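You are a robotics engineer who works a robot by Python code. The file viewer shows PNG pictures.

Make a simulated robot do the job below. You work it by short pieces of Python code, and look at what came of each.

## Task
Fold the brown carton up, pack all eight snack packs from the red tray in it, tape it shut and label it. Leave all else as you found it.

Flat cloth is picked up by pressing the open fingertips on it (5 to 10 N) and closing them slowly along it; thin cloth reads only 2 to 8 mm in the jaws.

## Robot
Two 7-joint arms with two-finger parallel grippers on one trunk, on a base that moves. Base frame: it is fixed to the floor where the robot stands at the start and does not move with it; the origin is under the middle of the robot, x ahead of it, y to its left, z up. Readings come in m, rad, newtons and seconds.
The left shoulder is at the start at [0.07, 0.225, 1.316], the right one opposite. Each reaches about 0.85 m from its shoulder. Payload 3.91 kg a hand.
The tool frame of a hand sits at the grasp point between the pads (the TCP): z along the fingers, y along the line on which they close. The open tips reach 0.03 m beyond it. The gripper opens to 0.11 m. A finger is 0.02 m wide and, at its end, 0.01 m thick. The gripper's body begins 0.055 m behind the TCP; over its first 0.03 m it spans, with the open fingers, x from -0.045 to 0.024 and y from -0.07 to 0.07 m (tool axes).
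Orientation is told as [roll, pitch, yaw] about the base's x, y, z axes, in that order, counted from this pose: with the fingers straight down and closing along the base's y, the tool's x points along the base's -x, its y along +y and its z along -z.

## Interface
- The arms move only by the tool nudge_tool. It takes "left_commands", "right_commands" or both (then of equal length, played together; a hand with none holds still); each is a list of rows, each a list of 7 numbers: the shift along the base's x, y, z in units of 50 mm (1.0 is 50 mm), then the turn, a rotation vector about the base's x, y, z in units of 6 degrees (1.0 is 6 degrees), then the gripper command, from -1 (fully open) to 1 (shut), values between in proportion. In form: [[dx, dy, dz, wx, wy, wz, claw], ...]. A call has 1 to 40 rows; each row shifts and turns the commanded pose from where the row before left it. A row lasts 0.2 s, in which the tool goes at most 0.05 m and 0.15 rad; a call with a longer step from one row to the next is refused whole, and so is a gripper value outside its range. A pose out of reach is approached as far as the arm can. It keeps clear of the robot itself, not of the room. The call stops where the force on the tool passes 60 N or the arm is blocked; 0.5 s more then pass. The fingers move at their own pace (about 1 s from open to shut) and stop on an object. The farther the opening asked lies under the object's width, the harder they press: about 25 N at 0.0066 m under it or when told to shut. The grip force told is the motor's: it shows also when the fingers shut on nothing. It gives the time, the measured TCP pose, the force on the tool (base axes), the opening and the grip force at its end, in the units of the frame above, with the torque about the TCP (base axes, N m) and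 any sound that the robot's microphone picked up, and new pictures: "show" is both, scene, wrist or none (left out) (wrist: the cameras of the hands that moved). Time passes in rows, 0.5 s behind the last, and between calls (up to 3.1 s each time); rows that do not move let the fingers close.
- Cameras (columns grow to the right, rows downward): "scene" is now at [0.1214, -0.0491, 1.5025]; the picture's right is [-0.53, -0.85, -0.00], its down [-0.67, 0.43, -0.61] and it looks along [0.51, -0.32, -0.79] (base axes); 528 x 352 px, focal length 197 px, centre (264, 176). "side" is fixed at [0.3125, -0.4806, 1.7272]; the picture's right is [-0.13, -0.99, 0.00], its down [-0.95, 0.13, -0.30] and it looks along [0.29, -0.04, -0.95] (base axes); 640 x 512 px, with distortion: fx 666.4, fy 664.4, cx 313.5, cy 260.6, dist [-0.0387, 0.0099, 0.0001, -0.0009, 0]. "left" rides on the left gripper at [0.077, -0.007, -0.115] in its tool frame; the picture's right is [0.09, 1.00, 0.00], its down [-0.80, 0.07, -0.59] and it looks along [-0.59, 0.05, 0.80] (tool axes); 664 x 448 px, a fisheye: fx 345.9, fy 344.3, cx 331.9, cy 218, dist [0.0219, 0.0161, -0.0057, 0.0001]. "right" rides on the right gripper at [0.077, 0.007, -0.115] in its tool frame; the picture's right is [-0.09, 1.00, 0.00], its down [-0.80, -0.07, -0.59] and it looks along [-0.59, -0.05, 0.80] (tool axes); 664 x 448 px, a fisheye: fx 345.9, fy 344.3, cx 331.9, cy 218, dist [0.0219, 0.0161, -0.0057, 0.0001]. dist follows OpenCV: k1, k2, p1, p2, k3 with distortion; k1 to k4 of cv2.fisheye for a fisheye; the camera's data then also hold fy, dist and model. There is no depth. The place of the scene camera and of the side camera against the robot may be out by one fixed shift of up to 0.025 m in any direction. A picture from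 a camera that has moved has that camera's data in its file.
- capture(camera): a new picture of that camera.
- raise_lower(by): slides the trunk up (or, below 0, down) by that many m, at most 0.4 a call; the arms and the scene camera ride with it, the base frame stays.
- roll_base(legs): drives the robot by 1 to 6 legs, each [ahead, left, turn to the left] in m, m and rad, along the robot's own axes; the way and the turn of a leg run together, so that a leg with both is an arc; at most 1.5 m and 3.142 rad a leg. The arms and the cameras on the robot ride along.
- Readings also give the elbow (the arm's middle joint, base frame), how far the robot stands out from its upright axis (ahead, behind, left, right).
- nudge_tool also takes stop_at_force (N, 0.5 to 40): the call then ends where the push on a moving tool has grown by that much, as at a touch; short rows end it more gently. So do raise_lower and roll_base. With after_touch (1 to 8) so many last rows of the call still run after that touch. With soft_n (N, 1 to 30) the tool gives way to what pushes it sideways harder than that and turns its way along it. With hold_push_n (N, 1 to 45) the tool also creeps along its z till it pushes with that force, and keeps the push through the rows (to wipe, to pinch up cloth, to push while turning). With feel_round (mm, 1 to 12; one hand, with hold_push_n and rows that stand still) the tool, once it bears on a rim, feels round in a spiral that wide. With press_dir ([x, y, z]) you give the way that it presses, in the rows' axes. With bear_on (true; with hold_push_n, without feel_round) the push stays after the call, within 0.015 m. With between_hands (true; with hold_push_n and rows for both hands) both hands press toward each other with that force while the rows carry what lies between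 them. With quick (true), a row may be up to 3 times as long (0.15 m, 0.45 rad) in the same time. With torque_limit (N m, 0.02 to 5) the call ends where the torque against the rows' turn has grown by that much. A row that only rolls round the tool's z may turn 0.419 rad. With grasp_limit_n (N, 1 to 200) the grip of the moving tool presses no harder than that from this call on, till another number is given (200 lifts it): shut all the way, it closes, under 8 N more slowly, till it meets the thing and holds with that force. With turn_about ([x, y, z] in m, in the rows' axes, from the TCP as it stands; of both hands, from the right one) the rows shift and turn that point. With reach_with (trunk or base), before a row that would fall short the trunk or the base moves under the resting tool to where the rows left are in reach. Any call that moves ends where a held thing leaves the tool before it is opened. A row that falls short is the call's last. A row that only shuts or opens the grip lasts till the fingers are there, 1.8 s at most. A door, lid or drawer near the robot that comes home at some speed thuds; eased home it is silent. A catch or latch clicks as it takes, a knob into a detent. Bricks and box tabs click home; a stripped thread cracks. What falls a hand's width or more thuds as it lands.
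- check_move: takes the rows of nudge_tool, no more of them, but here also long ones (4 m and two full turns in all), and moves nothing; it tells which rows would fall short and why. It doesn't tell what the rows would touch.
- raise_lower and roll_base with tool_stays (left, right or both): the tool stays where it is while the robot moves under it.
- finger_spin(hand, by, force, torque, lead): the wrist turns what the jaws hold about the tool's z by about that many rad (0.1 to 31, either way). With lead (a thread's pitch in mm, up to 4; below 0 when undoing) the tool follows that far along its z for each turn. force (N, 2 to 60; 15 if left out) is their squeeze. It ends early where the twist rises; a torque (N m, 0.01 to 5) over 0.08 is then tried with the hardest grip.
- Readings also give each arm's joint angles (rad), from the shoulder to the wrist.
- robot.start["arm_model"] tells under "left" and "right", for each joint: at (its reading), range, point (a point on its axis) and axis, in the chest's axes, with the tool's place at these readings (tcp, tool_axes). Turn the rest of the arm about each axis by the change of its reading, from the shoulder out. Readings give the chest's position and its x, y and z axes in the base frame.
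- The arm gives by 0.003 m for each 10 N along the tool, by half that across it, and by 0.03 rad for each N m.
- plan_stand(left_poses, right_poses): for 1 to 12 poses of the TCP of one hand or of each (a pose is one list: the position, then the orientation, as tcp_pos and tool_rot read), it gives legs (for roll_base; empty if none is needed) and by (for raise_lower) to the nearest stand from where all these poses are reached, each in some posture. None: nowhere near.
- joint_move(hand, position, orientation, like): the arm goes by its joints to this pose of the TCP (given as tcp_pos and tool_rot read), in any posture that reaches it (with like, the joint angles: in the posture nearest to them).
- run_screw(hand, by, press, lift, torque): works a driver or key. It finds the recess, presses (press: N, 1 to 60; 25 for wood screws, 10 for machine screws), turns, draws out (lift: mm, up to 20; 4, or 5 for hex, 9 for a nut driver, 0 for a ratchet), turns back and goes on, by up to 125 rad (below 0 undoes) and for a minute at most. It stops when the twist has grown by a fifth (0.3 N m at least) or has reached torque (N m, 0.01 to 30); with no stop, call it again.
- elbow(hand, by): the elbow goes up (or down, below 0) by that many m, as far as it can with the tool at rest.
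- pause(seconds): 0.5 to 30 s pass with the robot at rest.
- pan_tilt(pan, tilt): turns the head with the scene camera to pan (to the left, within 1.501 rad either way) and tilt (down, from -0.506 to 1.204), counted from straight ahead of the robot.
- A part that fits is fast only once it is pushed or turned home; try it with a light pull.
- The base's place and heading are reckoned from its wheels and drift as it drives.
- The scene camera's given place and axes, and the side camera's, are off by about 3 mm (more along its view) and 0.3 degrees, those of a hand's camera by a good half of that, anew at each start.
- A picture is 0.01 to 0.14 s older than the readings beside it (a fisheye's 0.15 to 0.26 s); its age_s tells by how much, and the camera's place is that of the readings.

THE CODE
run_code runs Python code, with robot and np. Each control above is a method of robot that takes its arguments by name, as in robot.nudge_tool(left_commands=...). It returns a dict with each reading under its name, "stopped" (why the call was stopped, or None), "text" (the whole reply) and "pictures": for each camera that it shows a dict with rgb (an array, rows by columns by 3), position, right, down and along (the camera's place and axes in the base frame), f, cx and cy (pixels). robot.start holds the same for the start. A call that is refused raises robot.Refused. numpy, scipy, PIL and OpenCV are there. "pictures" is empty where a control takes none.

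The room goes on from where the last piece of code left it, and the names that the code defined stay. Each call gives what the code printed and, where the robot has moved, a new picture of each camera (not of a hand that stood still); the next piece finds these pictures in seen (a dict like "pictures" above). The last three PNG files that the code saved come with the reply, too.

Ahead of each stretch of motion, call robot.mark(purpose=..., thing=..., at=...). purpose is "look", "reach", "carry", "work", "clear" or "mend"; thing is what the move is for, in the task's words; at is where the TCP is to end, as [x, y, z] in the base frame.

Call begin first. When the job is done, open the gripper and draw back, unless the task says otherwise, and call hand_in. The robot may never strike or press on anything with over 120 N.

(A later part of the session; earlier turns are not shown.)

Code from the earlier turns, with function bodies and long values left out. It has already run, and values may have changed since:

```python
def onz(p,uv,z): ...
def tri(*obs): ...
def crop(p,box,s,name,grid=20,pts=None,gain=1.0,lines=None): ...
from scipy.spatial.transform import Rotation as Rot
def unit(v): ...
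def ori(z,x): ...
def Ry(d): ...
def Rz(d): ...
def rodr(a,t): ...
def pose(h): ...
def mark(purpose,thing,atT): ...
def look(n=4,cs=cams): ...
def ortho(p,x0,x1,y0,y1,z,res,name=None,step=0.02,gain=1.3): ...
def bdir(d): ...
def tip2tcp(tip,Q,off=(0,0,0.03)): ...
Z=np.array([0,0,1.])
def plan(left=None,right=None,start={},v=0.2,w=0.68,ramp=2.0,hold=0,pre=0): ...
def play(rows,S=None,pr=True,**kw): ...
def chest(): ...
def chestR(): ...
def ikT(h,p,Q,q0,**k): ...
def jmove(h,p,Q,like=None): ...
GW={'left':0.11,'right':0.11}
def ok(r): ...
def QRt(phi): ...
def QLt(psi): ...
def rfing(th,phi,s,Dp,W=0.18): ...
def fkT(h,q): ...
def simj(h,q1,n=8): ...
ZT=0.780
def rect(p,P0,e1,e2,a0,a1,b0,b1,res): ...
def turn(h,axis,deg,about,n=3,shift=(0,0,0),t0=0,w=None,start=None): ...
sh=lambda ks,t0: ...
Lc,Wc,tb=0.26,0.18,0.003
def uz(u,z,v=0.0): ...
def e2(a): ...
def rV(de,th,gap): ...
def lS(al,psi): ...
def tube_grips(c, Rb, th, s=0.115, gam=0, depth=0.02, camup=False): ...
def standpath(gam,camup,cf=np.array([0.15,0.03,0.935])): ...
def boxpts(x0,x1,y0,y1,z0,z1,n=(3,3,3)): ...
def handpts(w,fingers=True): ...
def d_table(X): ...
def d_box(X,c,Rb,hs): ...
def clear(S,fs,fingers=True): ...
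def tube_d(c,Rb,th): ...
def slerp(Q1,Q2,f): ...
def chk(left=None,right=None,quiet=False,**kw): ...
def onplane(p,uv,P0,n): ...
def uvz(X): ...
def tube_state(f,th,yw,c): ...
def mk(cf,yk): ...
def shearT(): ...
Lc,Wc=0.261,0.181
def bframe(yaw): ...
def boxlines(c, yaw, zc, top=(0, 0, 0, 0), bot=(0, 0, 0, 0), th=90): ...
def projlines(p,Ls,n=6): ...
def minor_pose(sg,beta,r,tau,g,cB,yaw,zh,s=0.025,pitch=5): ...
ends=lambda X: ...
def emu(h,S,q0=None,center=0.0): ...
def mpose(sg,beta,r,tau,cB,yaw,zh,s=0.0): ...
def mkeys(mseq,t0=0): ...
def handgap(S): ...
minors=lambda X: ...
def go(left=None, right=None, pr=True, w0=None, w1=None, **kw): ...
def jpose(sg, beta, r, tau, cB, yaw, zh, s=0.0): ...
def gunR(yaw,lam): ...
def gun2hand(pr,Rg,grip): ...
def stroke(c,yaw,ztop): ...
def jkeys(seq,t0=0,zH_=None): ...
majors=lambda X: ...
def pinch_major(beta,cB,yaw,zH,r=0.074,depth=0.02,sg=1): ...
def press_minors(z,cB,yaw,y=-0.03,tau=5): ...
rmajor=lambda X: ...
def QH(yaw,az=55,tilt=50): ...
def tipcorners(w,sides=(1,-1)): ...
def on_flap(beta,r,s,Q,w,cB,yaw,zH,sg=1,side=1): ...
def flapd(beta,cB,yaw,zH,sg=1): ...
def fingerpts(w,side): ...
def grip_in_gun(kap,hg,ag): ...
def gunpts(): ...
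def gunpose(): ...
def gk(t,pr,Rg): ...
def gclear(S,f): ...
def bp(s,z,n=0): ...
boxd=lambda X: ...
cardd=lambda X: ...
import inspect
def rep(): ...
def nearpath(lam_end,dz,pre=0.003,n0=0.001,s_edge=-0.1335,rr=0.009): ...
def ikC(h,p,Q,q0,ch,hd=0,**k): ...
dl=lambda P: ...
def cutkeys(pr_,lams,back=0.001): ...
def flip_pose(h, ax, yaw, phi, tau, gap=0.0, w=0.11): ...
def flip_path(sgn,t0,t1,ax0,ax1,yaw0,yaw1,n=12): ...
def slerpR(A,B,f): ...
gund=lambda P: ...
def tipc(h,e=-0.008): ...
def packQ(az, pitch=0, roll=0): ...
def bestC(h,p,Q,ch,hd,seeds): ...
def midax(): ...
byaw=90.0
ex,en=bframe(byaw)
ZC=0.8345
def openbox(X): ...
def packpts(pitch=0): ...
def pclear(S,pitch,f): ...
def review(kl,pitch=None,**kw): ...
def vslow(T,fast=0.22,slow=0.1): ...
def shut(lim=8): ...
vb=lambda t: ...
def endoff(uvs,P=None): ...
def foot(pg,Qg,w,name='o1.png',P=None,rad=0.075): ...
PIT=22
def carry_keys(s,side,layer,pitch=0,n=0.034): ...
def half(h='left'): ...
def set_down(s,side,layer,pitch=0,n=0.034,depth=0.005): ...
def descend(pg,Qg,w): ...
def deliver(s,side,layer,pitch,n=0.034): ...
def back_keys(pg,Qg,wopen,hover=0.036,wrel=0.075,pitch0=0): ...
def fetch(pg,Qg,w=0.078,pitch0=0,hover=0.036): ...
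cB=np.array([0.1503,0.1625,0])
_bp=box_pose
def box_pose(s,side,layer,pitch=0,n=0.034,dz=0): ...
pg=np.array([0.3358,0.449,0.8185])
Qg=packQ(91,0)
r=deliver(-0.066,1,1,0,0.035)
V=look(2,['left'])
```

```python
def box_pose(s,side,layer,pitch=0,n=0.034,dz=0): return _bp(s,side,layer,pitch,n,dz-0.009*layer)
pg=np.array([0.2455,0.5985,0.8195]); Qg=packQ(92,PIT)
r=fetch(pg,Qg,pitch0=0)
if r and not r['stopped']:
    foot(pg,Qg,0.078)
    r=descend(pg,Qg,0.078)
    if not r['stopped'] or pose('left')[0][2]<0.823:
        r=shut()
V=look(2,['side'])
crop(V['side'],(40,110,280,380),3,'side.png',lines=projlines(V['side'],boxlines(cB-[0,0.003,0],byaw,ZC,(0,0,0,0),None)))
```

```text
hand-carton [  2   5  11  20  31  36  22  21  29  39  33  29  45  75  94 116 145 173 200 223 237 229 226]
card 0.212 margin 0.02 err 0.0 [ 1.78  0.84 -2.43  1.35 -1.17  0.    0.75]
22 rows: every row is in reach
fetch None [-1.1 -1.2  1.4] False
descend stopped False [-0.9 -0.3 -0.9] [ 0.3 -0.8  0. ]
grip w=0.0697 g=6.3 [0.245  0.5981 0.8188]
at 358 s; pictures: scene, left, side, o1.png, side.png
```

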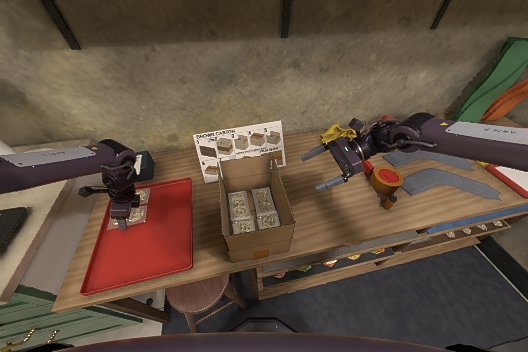

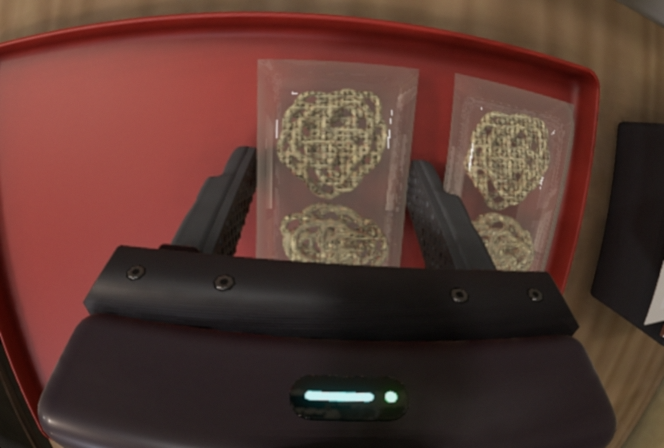

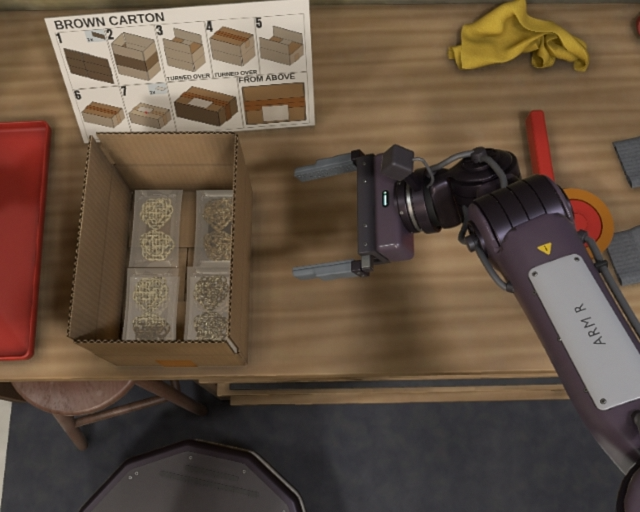

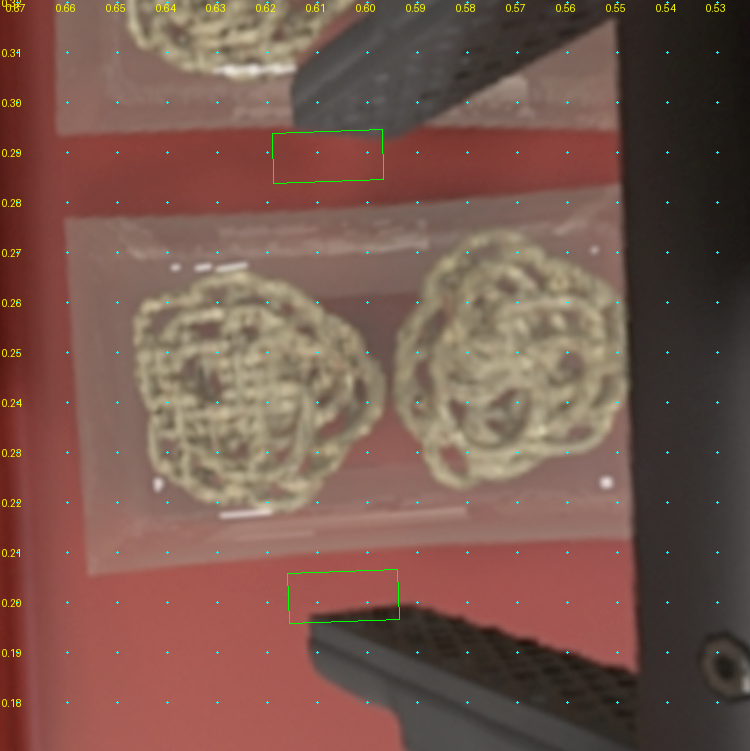

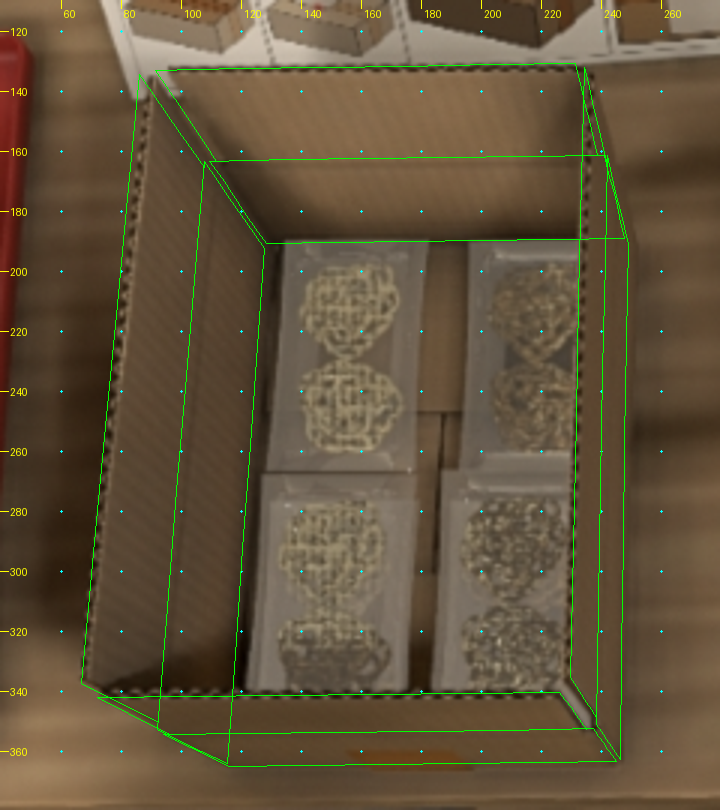

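```python
r=deliver(0.065,-1,1,PIT,0.034)
V=look(2,['scene'])
ortho(V['scene'],0.2,0.56,0.45,0.72,0.80,0.0004,'o2.png');
```

```text
hand-carton [218 221 232 228 221 210 197 178 158 137 118  99  65  39  41  40  27  45  25  15  10   7   4   3]
pack-carton [281 281 279 260 240 220 201 181 160 135 109  82  56  34  36  35  30  38  31  17  12   9   6   5]
card 0.142 margin 0.06 err 0.0 [ 1.59  0.35 -2.04  1.59 -0.74 -0.33 -0.12]
23 rows: every row is in reach
carry None [-0.5  1.2  0.7] [-0.4 -0.1  0.1] 0.0697
set: stopped True s,n,dz [ 1.   0.  -2.2] F [ 0.5 -0.2 -0.3] w 0.0691 False
at 364 s; pictures: scene, left, side, o2.png
```

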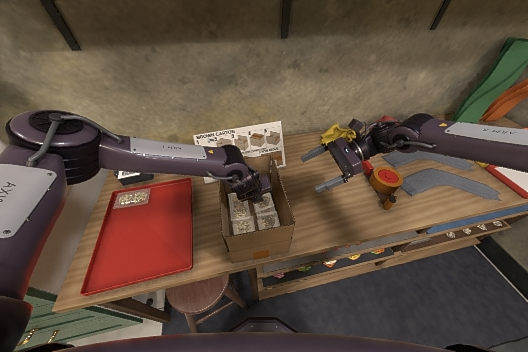

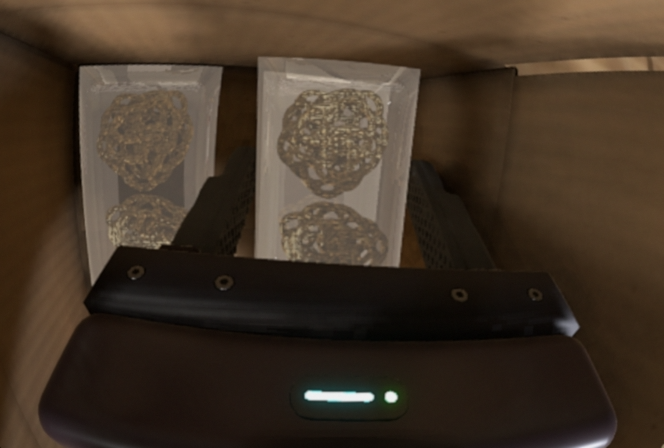

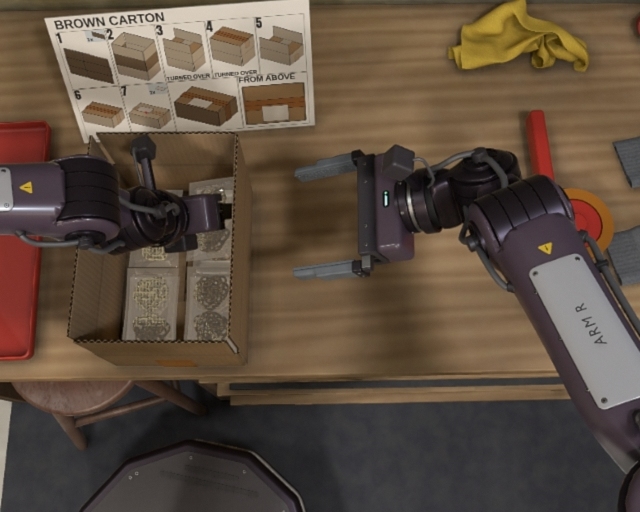

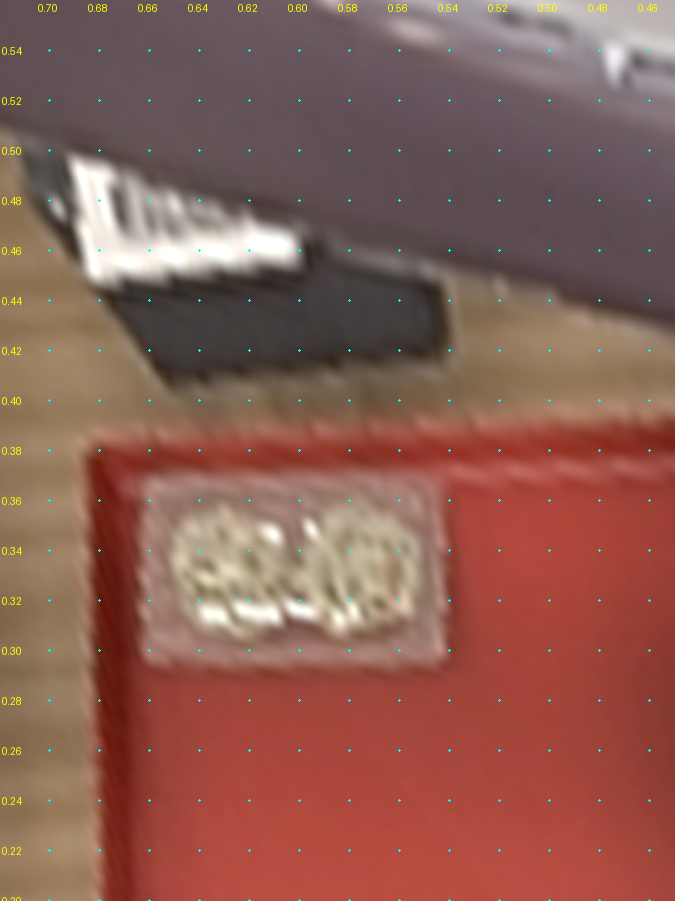

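```python
pg=np.array([0.3295,0.601,0.820]); Qg=Ry(-4)@packQ(90,PIT)
r=fetch(pg,Qg,pitch0=PIT)
V=look(4,['left','scene'])
foot(pg,Qg,0.078,P=V['left'],rad=0.09)
crop(V['left'],(332,0,664,330),3,'left.png',grid=20,gain=1.3)
crop(V['scene'],(90,130,190,230),8,'scene.png',grid=10)
```

```text
hand-carton [  2   6  11  14  24  33  18  22  32  44  31  33  54  82  95 120 148 176 202 226 241 234 231]
card 0.137 margin 0.0 err 0.0 [ 1.62  0.67 -2.31  0.93 -1.14  0.07  0.55]
22 rows: every row is in reach
fetch None [-1.6  1.   1.8] False
at 369 s; pictures: scene, left, side, o1.png, left.png, scene.png
```

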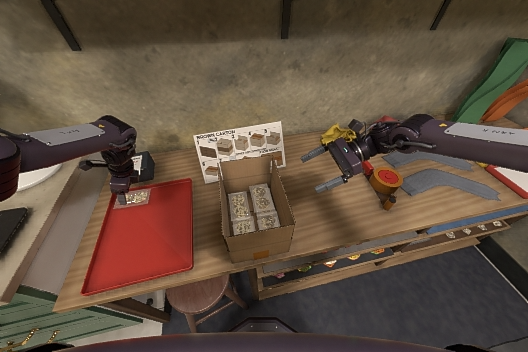

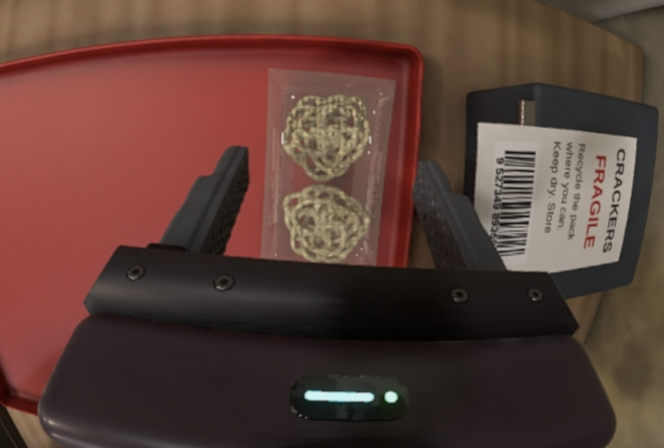

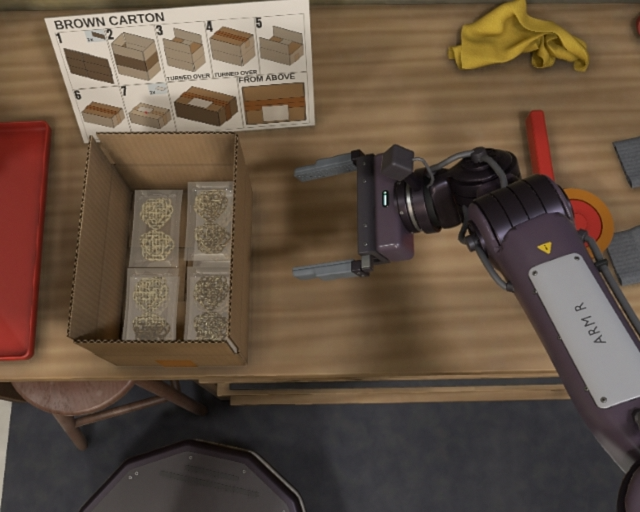

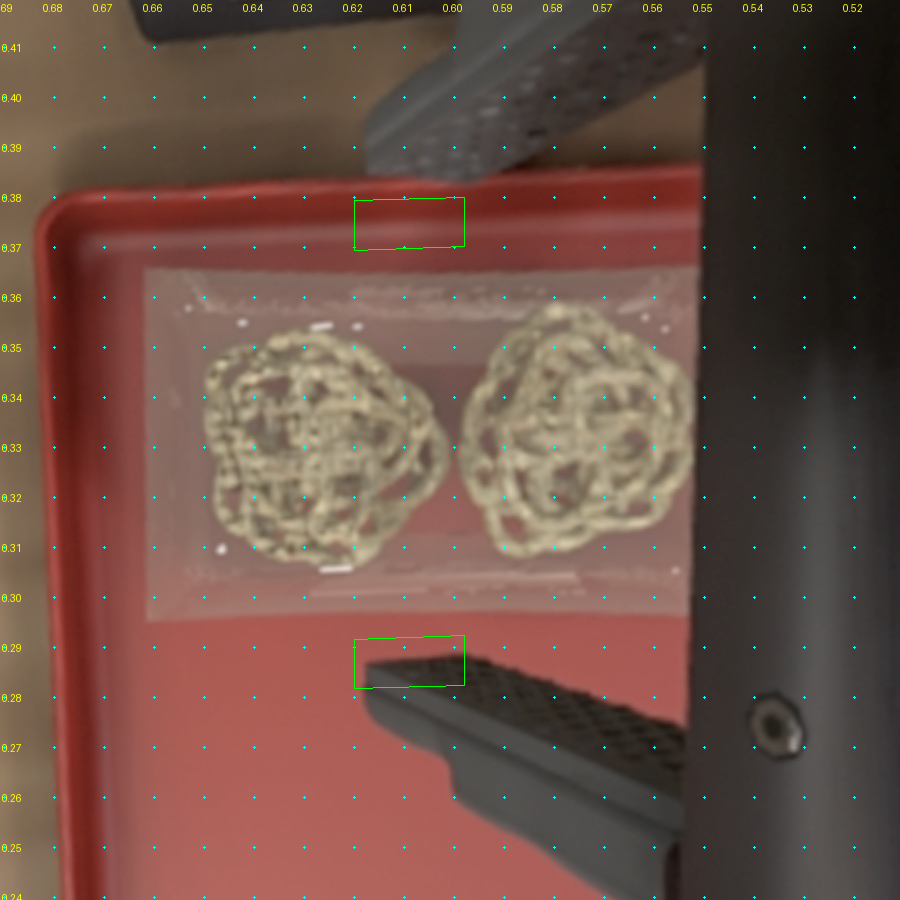

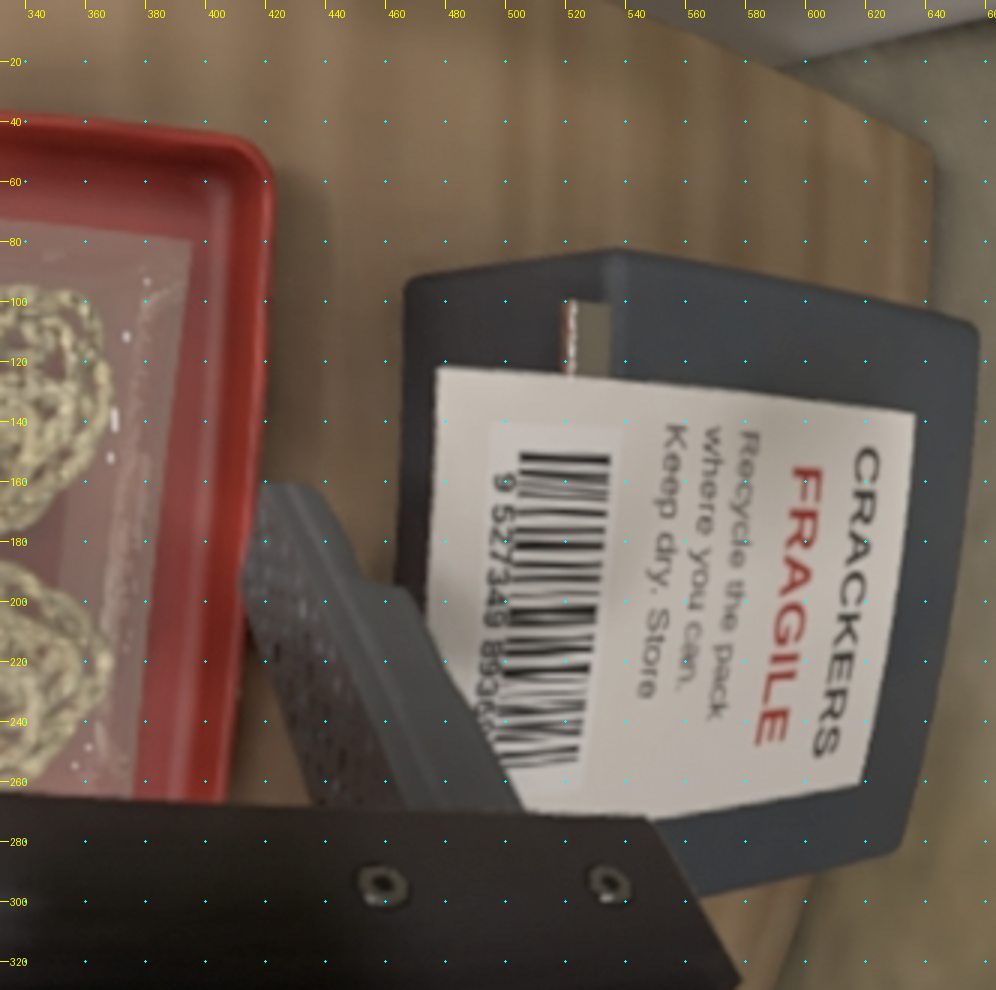

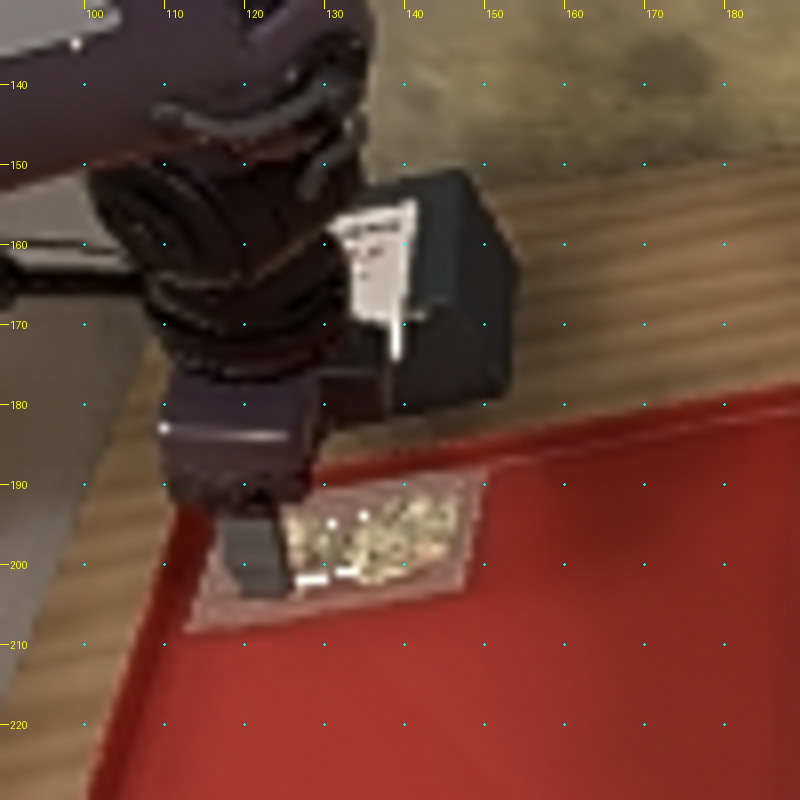

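```python
VL1=V['left']; VS1=V['scene']
for z in (0.852,0.858,0.864): print(z,onz(VL1,np.array([(477,122),(636.5,137.5),(618,261.)]),z).round(4).tolist())
print(tri((VL1,np.array((618,261.))),(VS1,np.array((141.2,154.6)))))
pg=np.array([0.3282,0.6015,0.820])
H_=pg+handpts(0.078)@Qg.T; print('hand points beyond x=0.385:',H_[H_[:,0]>0.385].round(3)[:6])
r=descend(pg,Qg,0.078)
if not r['stopped'] or pose('left')[0][2]<0.823:
    r=shut()
V=look(4,['left']); VL2=V['left']
crop(VL2,(400,0,664,330),3,'left.png',grid=20,gain=1.3)
```

```text
0.852 [[0.3905, 0.6412, 0.852], [0.5088, 0.6537, 0.852], [0.5174, 0.5752, 0.852]]
0.858 [[0.3871, 0.6407, 0.858], [0.5002, 0.6527, 0.858], [0.5084, 0.5776, 0.858]]
0.864 [[0.3837, 0.6402, 0.864], [0.4917, 0.6517, 0.864], [0.4995, 0.58, 0.864]]
(array([0.5093, 0.5777, 0.8587]), [[1.6, 0.3], [0.1, 0.3]])
hand points beyond x=0.385: [[0.391 0.536 0.922]
 [0.393 0.547 0.895]
 [0.395 0.559 0.867]
 [0.391 0.558 0.931]
 [0.393 0.57  0.904]
 [0.394 0.581 0.876]]
descend stopped False [0.2 1.  0. ] [-0.3 -0.4 -0.8]
grip w=0.0687 g=6.7 [0.3288 0.6025 0.8201]
at 373 s; pictures: scene, left, side, left.png
```

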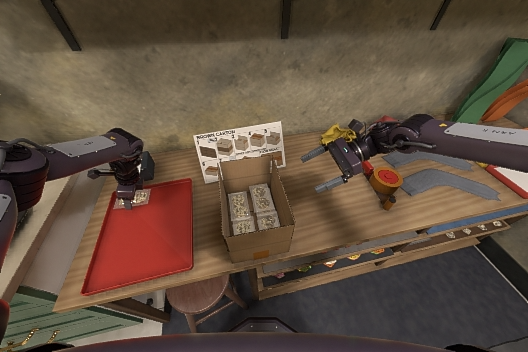

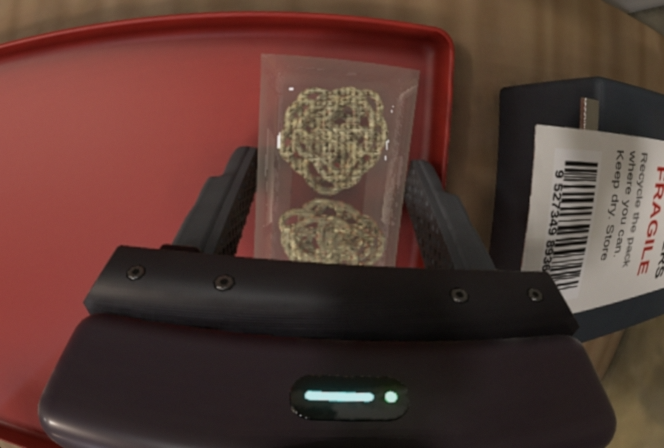

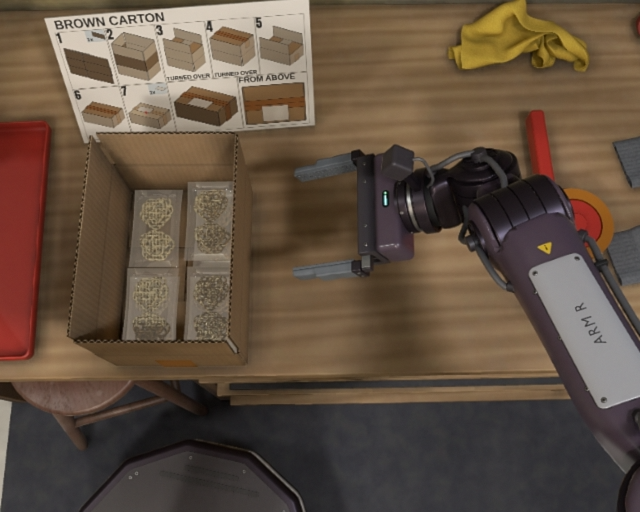

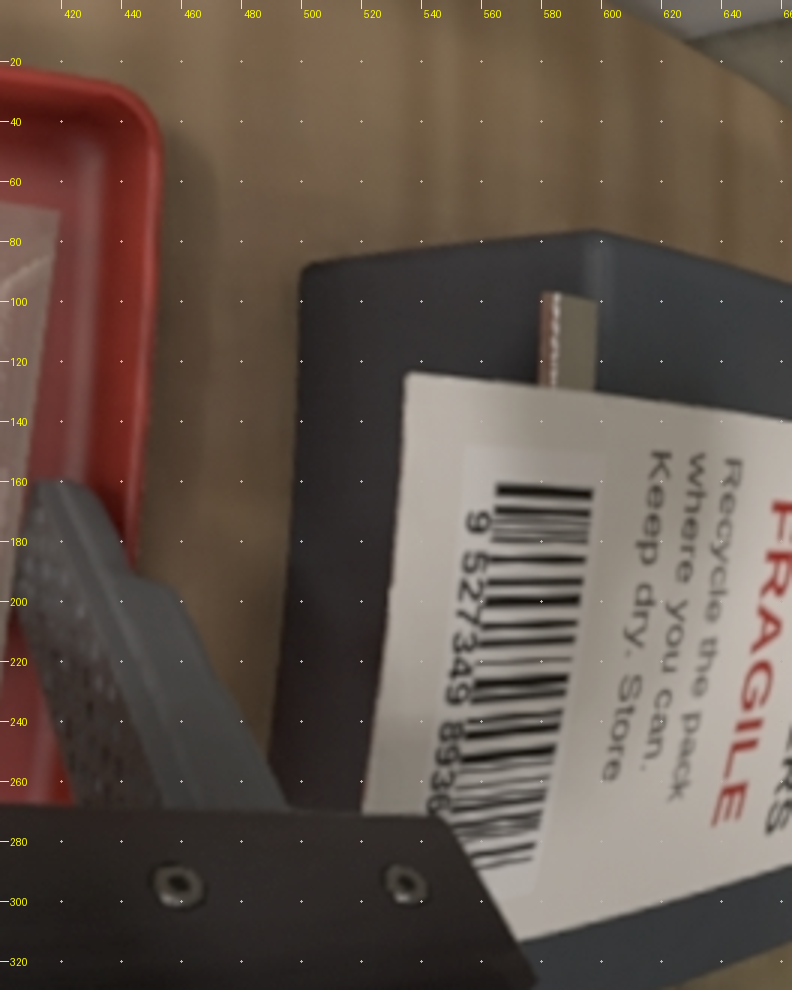

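```python
print(tri((VL1,np.array((477,122.))),(VL2,np.array((534.7,123.7)))))
print('bar',tri((VL1,np.array((519,100.))),(VL2,np.array((580,97.)))),tri((VL1,np.array((534,101.))),(VL2,np.array((598.5,100.)))))
r=deliver(0.064,1,1,PIT,0.034)
V=look(4,['scene'])
crop(V['scene'],(100,135,170,195),12,'scene.png',grid=10)
VS2=V['scene']
```

```text
(array([0.3826, 0.6402, 0.8658]), [[-0.0, -0.3], [-0.0, 0.4]])
bar (array([0.4049, 0.6535, 0.8621]), [[-0.0, -0.2], [-0.0, 0.3]]) (array([0.4102, 0.6538, 0.8661]), [[0.0, 0.3], [-0.1, -0.3]])
hand-carton [226 230 240 234 227 213 201 179 155 133 114  80  47  38  50  32  32  29  17  10   7   5   3]
pack-carton [287 287 284 268 245 222 200 178 155 128  97  67  41  32  35  28  39  33  19  13  10   7   7]
card 0.143 margin 0.12 err 0.0 [ 1.72 -0.06 -2.28  1.36 -1.23 -0.08  0.  ]
22 rows: every row is in reach
carry None [-0.7 -1.3  0.9] [-0.2  0.2 -0.6] 0.0687
set: stopped True s,n,dz [ 0.3 -0.3  2. ] F [-0.8 -0.1 -0.5] w 0.0688 False
at 380 s; pictures: scene, left, side, scene.png
```

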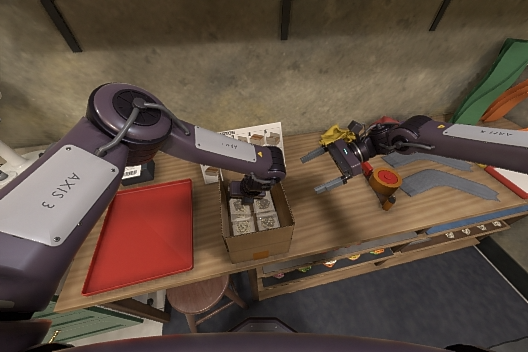

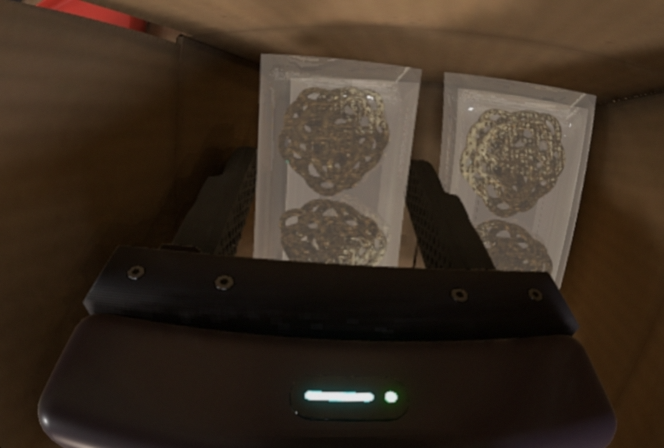

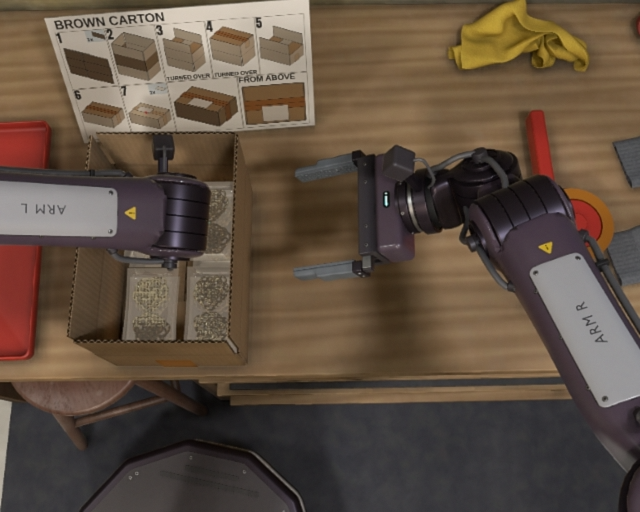

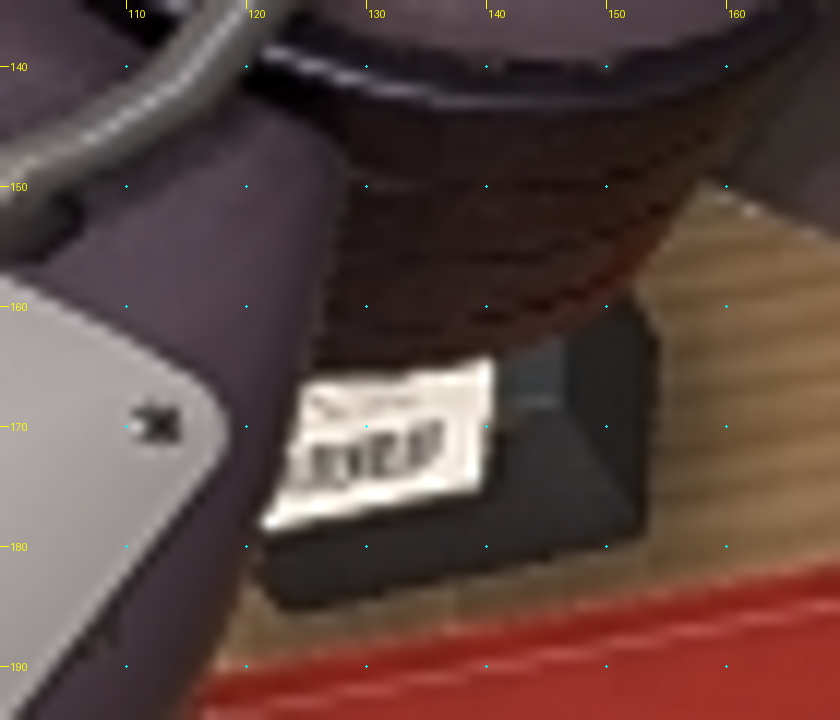

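```python
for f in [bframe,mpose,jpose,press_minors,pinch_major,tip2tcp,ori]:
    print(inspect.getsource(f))
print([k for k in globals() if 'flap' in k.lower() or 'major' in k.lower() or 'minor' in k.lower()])
print(tri((VL1,np.array((477,122.))),(VS2,np.array((121,178.3)))),onz(VS2,np.array((139.5,175.2)),0.866))
```

```text
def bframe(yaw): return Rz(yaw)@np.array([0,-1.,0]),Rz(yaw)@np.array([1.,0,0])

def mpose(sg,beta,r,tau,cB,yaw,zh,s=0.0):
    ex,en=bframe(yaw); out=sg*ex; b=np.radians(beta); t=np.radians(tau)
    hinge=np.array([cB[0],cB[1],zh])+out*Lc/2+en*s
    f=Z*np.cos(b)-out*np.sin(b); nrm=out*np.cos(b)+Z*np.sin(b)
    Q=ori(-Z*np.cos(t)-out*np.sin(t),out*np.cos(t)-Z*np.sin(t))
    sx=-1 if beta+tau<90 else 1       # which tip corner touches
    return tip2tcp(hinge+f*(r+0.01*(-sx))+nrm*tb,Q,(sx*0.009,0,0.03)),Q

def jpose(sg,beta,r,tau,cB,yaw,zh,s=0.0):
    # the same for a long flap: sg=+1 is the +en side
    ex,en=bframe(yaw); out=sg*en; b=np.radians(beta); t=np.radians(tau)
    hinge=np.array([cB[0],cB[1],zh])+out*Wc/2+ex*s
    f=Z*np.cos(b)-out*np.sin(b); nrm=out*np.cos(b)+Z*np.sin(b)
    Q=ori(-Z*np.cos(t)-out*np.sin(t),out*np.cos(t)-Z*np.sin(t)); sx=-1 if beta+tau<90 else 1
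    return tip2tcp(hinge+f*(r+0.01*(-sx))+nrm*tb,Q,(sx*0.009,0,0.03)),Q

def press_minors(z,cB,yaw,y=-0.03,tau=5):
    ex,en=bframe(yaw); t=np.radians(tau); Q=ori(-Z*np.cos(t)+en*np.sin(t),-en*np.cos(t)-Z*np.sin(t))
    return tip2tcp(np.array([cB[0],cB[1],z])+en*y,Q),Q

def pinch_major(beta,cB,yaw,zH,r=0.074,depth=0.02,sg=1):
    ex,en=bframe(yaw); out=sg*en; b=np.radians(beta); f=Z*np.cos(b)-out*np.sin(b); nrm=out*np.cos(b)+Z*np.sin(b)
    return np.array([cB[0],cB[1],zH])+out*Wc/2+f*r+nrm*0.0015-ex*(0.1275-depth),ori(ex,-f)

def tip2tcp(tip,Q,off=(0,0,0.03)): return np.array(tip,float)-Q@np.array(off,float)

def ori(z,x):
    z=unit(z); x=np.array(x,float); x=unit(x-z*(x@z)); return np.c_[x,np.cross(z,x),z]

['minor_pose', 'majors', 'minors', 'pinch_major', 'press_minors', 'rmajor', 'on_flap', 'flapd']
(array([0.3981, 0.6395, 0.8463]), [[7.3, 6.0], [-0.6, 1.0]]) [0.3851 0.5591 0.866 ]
at 380 s; pictures: none, as the robot has not moved
```

```python
ZH=ZC+0.0485; ZJ=ZC+0.0515; ZTOP=ZJ+0.003
print(tb,Lc,Wc,ZH,ZJ,ZTOP)
def on_minor(sg,beta,r,Q,w=0.0,n=0.0):
    out=sg*ex; b=np.radians(beta); f=Z*np.cos(b)-out*np.sin(b); nrm=out*np.cos(b)+Z*np.sin(b)
    X=bp(sg*Lc/2,ZH,n)+f*r+nrm*tb
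    C=tipcorners(w)@Q.T; d=C@nrm; wts=np.exp(-(d-d.min())/0.003); m=(C*wts[:,None]).sum(0)/wts.sum()
    return X-m-nrm*((C-m)@nrm).min()
def flapbox(kind,sg,beta):
    out=sg*(ex if kind=='minor' else en); al=(en if kind=='minor' else ex); b=np.radians(beta); f=Z*np.cos(b)-out*np.sin(b); nrm=out*np.cos(b)+Z*np.sin(b)
    fl,hl,h0=(0.0885,0.0875,bp(0,ZH)+out*Lc/2) if kind=='minor' else (0.0905,0.1275,bp(0,ZJ)+out*Wc/2)
    return lambda X:d_box(X,h0+f*fl/2+nrm*0.0015,np.c_[f,al,nrm],[fl/2,hl,0.0015])
bodyd=lambda X:d_box(X,bp(0,(ZT+ZH)/2),np.c_[ex,en,Z],[0.1335,0.0935,(ZH-ZT)/2])
def hmin(S,h,f,fingers=True): return np.array([f(p+handpts(w,fingers)@q.T).min() for p,q,w in zip(*S[h])])
def mm(a): return (np.array(a)*1000).round(0).astype(int)
p,Q=pose('left'); up=unit(np.r_[-0.1*Q[0,2],-Q[1,2],-Q[2,2]])
QA=packQ(0,20)
GW['left']=0.075
kl=[(0.5,p+up*0.045,Q,0.075),(1.2,bp(0.068,0.975,0.0),slerpR(Q,QA,0.8),0.045),(1.7,bp(0.10,1.022,0),QA,0.015),(2.1,bp(0.142,1.016,0),QA,0.002),
    (2.6,on_minor(1,-12,0.069,QA),QA,0.0)]
for i,b in enumerate((10,35,60,85,109)): kl.append((3.0+0.4*i,on_minor(1,b,0.069,QA),QA,0.0))
pJ,QJ=jpose(-1,-16,0.07,50,cB,byaw,ZJ,s=0.055); print(pJ,QJ.round(2))
pr0,Qr0=pose('right'); rv=Rot.from_matrix(QJ@Qr0.T).as_rotvec(); print(np.degrees(np.linalg.norm(rv)))
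def rollpath(Q0,Q1,sgn,f):
    # swing z by the short way, roll about z in the given sense
    ax=np.cross(Q0[:,2],Q1[:,2]); an=np.arcsin(np.clip(np.linalg.norm(ax),0,1)); an=an if Q0[:,2]@Q1[:,2]>0 else np.pi-an
    Sw=rodr(unit(ax),an) if an>1e-6 else np.eye(3); D=(Sw@Q0).T@Q1; ro=np.arctan2(D[1,0],D[0,0])
    if sgn and ro*sgn<0: ro+=sgn*2*np.pi
    return (rodr(unit(ax),an*f) if an>1e-6 else np.eye(3))@Q0@Rz(np.degrees(ro*f))
for sgn in (1,-1):
    kr=[(4.6*f,pr0+(pJ-en*0.02-pr0)*f**2,rollpath(Qr0,QJ,sgn,f),0.11-0.05*f) for f in (0.2,0.4,0.6,0.8,1.0)]
    rows,S=plan(kl,kr,v=0.15)
    for h in S:
        o=emu(h,S[h]); print(sgn,h,np.round([m for q,e,m,pts in o],2).min(),max(e for q,e,m,pts in o).round(4),o[-1][0].round(2))
    chk(kl,kr,v=0.15)
maj=lambda X:np.minimum(flapbox('major',1,0)(X),flapbox('major',-1,0)(X))
print('L majors',mm(hmin(S,'left',maj))); print('L far minor upright',mm(hmin(S,'left',flapbox('minor',1,0)))); print('L card',mm(hmin(S,'left',cardd)).min())
print('R majors',mm(hmin(S,'right',maj))); print('gap',handgap(S))
```

```text
0.003 0.261 0.181 0.883 0.886 0.889
[0.2053 0.0183 0.9745] [[-0.   -1.    0.  ]
 [-0.64  0.    0.77]
 [-0.77  0.   -0.64]]
179.71703593510736
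1 left 0.19 0.0 [ 1.76  0.17 -2.15  1.56 -1.04 -0.16  0.03]
1 right 0.35 0.0 [ 1.46  0.64 -1.62  1.13 -1.12  0.8   0.4 ]
25 rows: every row is in reach
-1 left 0.19 0.0 [ 1.76  0.17 -2.15  1.56 -1.04 -0.16  0.03]
-1 right 0.0 0.2644 [ 1.39  0.26 -2.57  0.34  1.47  1.37 -3.  ]
25 rows: right hand would fall short: row 10, 11, 12, 13, 14, 15, 16, 17, 18, 19, 20, 21, 22, 23, 24 (row 10: joint 3, 7 at its end (1 is at the shoulder); short by 0.002 m and 0.14 rad; another posture of the arm reaches the last pose; with reach_with the robot looks for a place from which the rows are in reach)
L majors [ 4  6 12 10 12 17 25 46 64 72 76 79 80 63 52 53 54 52 46 39 30 23 20 20 20 20]
L far minor upright [14 16 27 42 47 46 44 42 33 29 24 16 13 10  6 -1  5  3 16 28 38 45 50 54 57 51]
L card 131
R majors [76 77 76 76 75 74 73 72 71 70 68 67 65 62 59 56 53 51 48 44 41 40 39 40 41 41]
gap 0.06254440527147456
at 380 s; pictures: scene, side
```

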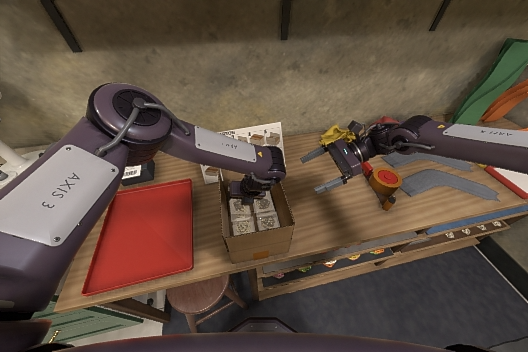

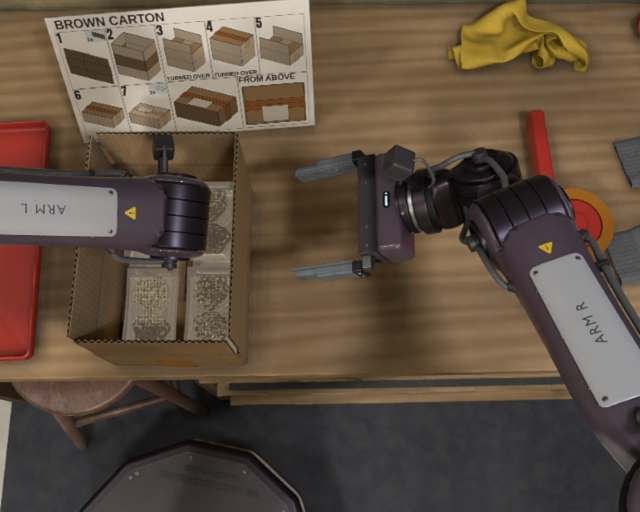

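```python
kl=[(0.5,p+up*0.045,Q,0.075),(1.2,bp(0.068,0.978,0.0),slerpR(Q,QA,0.8),0.045),(1.7,bp(0.105,1.025,0),QA,0.015),(2.1,bp(0.146,1.02,0),QA,0.002),
    (2.6,on_minor(1,-15,0.069,QA),QA,0.0)]
def rkey(t,f): return (t,pr0+(pJ-en*0.02-pr0)*f**2,rollpath(Qr0,QJ,1,f),0.11-0.05*f)
kr=[rkey(2.6*g,0.55*g) for g in (0.33,0.66,1)]
rows,S=plan(kl,kr,v=0.15); print(mm(hmin(S,'left',flapbox('minor',1,0))))
if ok(chk(kl,kr,v=0.15)):
    mark('reach','far top flap',kl[-1][1])
    r=go(kl,kr,v=0.15,w0={'left':0.075})
V=look(3,['side','scene'])
crop(V['side'],(40,110,280,380),3,'side.png',lines=projlines(V['side'],boxlines(cB-[0,0.003,0],byaw,ZC,(0,0,0,0),None)))
crop(V['scene'],(200,140,320,280),7,'scene.png',grid=0)
```

```text
[14 16 28 44 47 46 44 39 30 29 20 21 17 12 10]
14 rows: every row is in reach
t=384.5 stopped=None
 l p=[0.298  0.163  0.9777] z=[ 0.34  0.   -0.94] x=[0.94 0.   0.34] F=[ 0.5 -0.7 -0.3] M=[ 0.02  0.01 -0.04] w=0.0297 g=0.3 q=[ 1.86  0.13 -2.12  1.24 -1.09  0.1  -0.23]
 r p=[ 0.1658 -0.0217  1.0006] z=[ 0.    0.82 -0.57] x=[ 0.99 -0.09 -0.13] F=[-1.2 -0.8  0.4] M=[ 0.02 -0.01  0.02] w=0.0830 g=0.0 q=[ 1.61  0.83 -1.86  1.37 -0.83  0.96 -0.8 ]
 | left joints allow a turn about the tool's z of: [2.967, -3.491] right joints allow a turn about the tool's z of: [4.189, -2.793] stops so far: 3, the hardest at 62 N
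   left off by [-1.7  0.5 -2.4] mm 0.3 deg
   right off by [0.8 1.7 0.5] mm 0.3 deg
at 386 s; pictures: scene, right, left, side, side.png, scene.png
```

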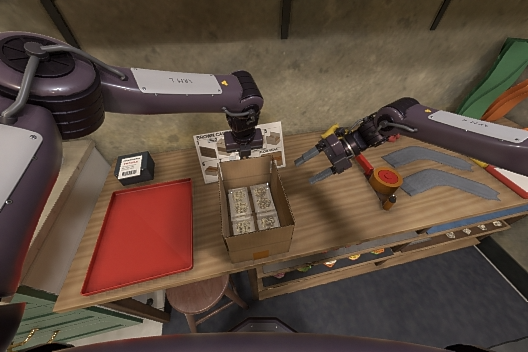

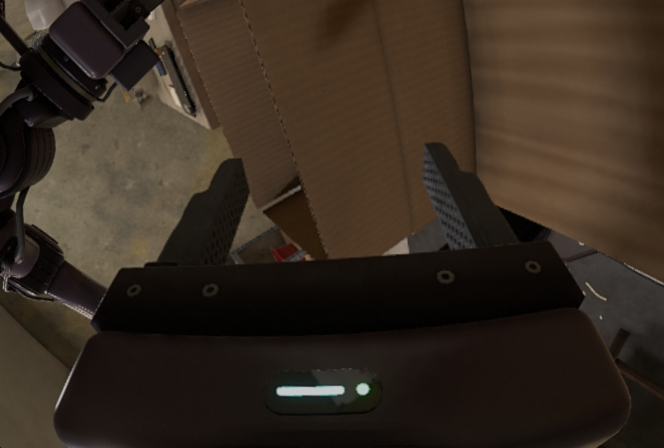

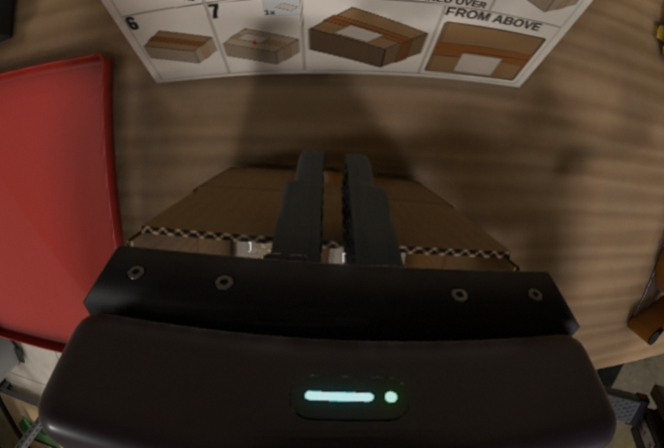

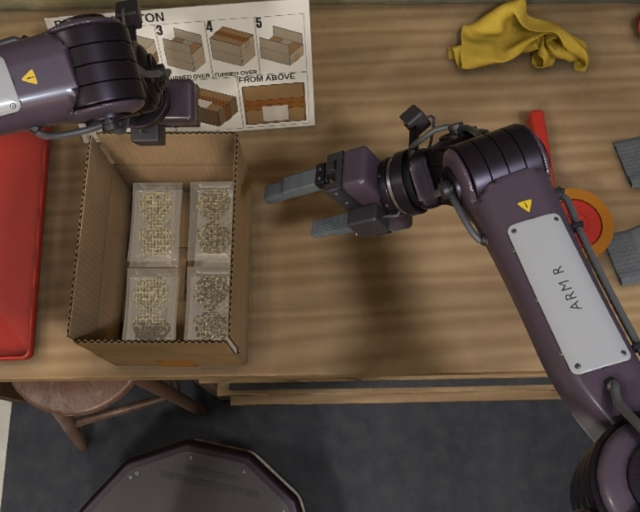

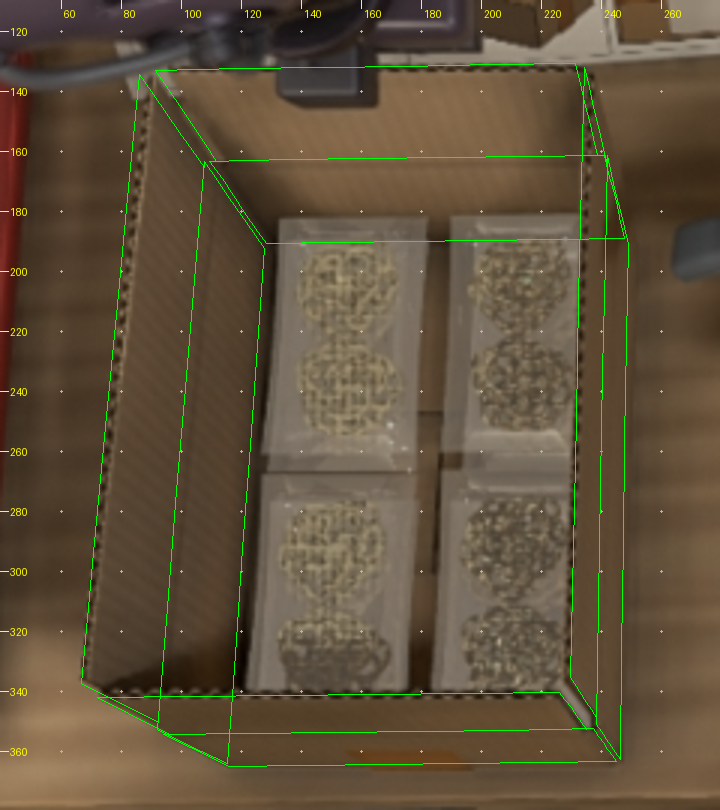

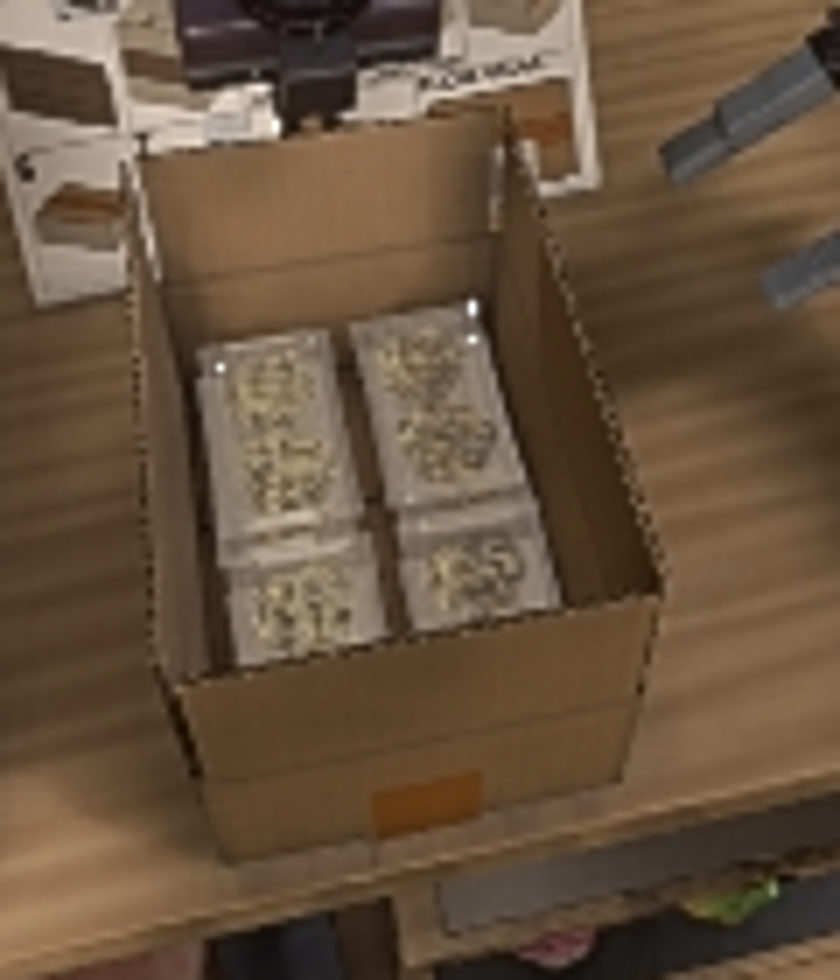

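```python
VCARD=look(6,['left'])['left']
kl=[(0.4*(i+1),on_minor(1,b,0.071,QA),QA,0.0) for i,b in enumerate((2,25,50))]
kr=[rkey(1.2*g,0.55+0.25*g) for g in (0.5,1)]
mark('work','fold the far top flap',on_minor(1,109,0.069,QA))
r=go(kl,kr,v=0.08,start=half())
V=look(2,['side','scene'])
crop(V['side'],(40,110,280,380),3,'side.png',lines=projlines(V['side'],boxlines(cB-[0,0.003,0],byaw,ZC,(0,50,0,0),None)))
```

```text
t=388.8 stopped=None
 l p=[0.2256 0.1621 0.9712] z=[ 0.34 -0.   -0.94] x=[0.94 0.01 0.34] F=[-1.5  3.6 17.9] M=[0.01 0.19 0.  ] w=0.0001 g=0.1 q=[ 1.89  0.2  -2.07  1.54 -1.13 -0.02 -0.03]
 r p=[ 0.1845 -0.0125  0.9883] z=[ 0.    0.79 -0.61] x=[ 0.58 -0.49 -0.64] F=[-0.   0.2 -0.3] M=[-0.02 -0.01 -0.02] w=0.0699 g=0.0 q=[ 1.5   0.74 -1.7   1.24 -1.02  0.87 -0.14]
 | left joints allow a turn about the tool's z of: [3.316, -3.142] right joints allow a turn about the tool's z of: [3.316, -3.491] stops so far: 3, the hardest at 62 N
   left off by [-0.9 -0.4  9. ] mm 0.5 deg
   right off by [-0.   0.4  0.6] mm 0.2 deg
at 389 s; pictures: scene, right, left, side, side.png
```

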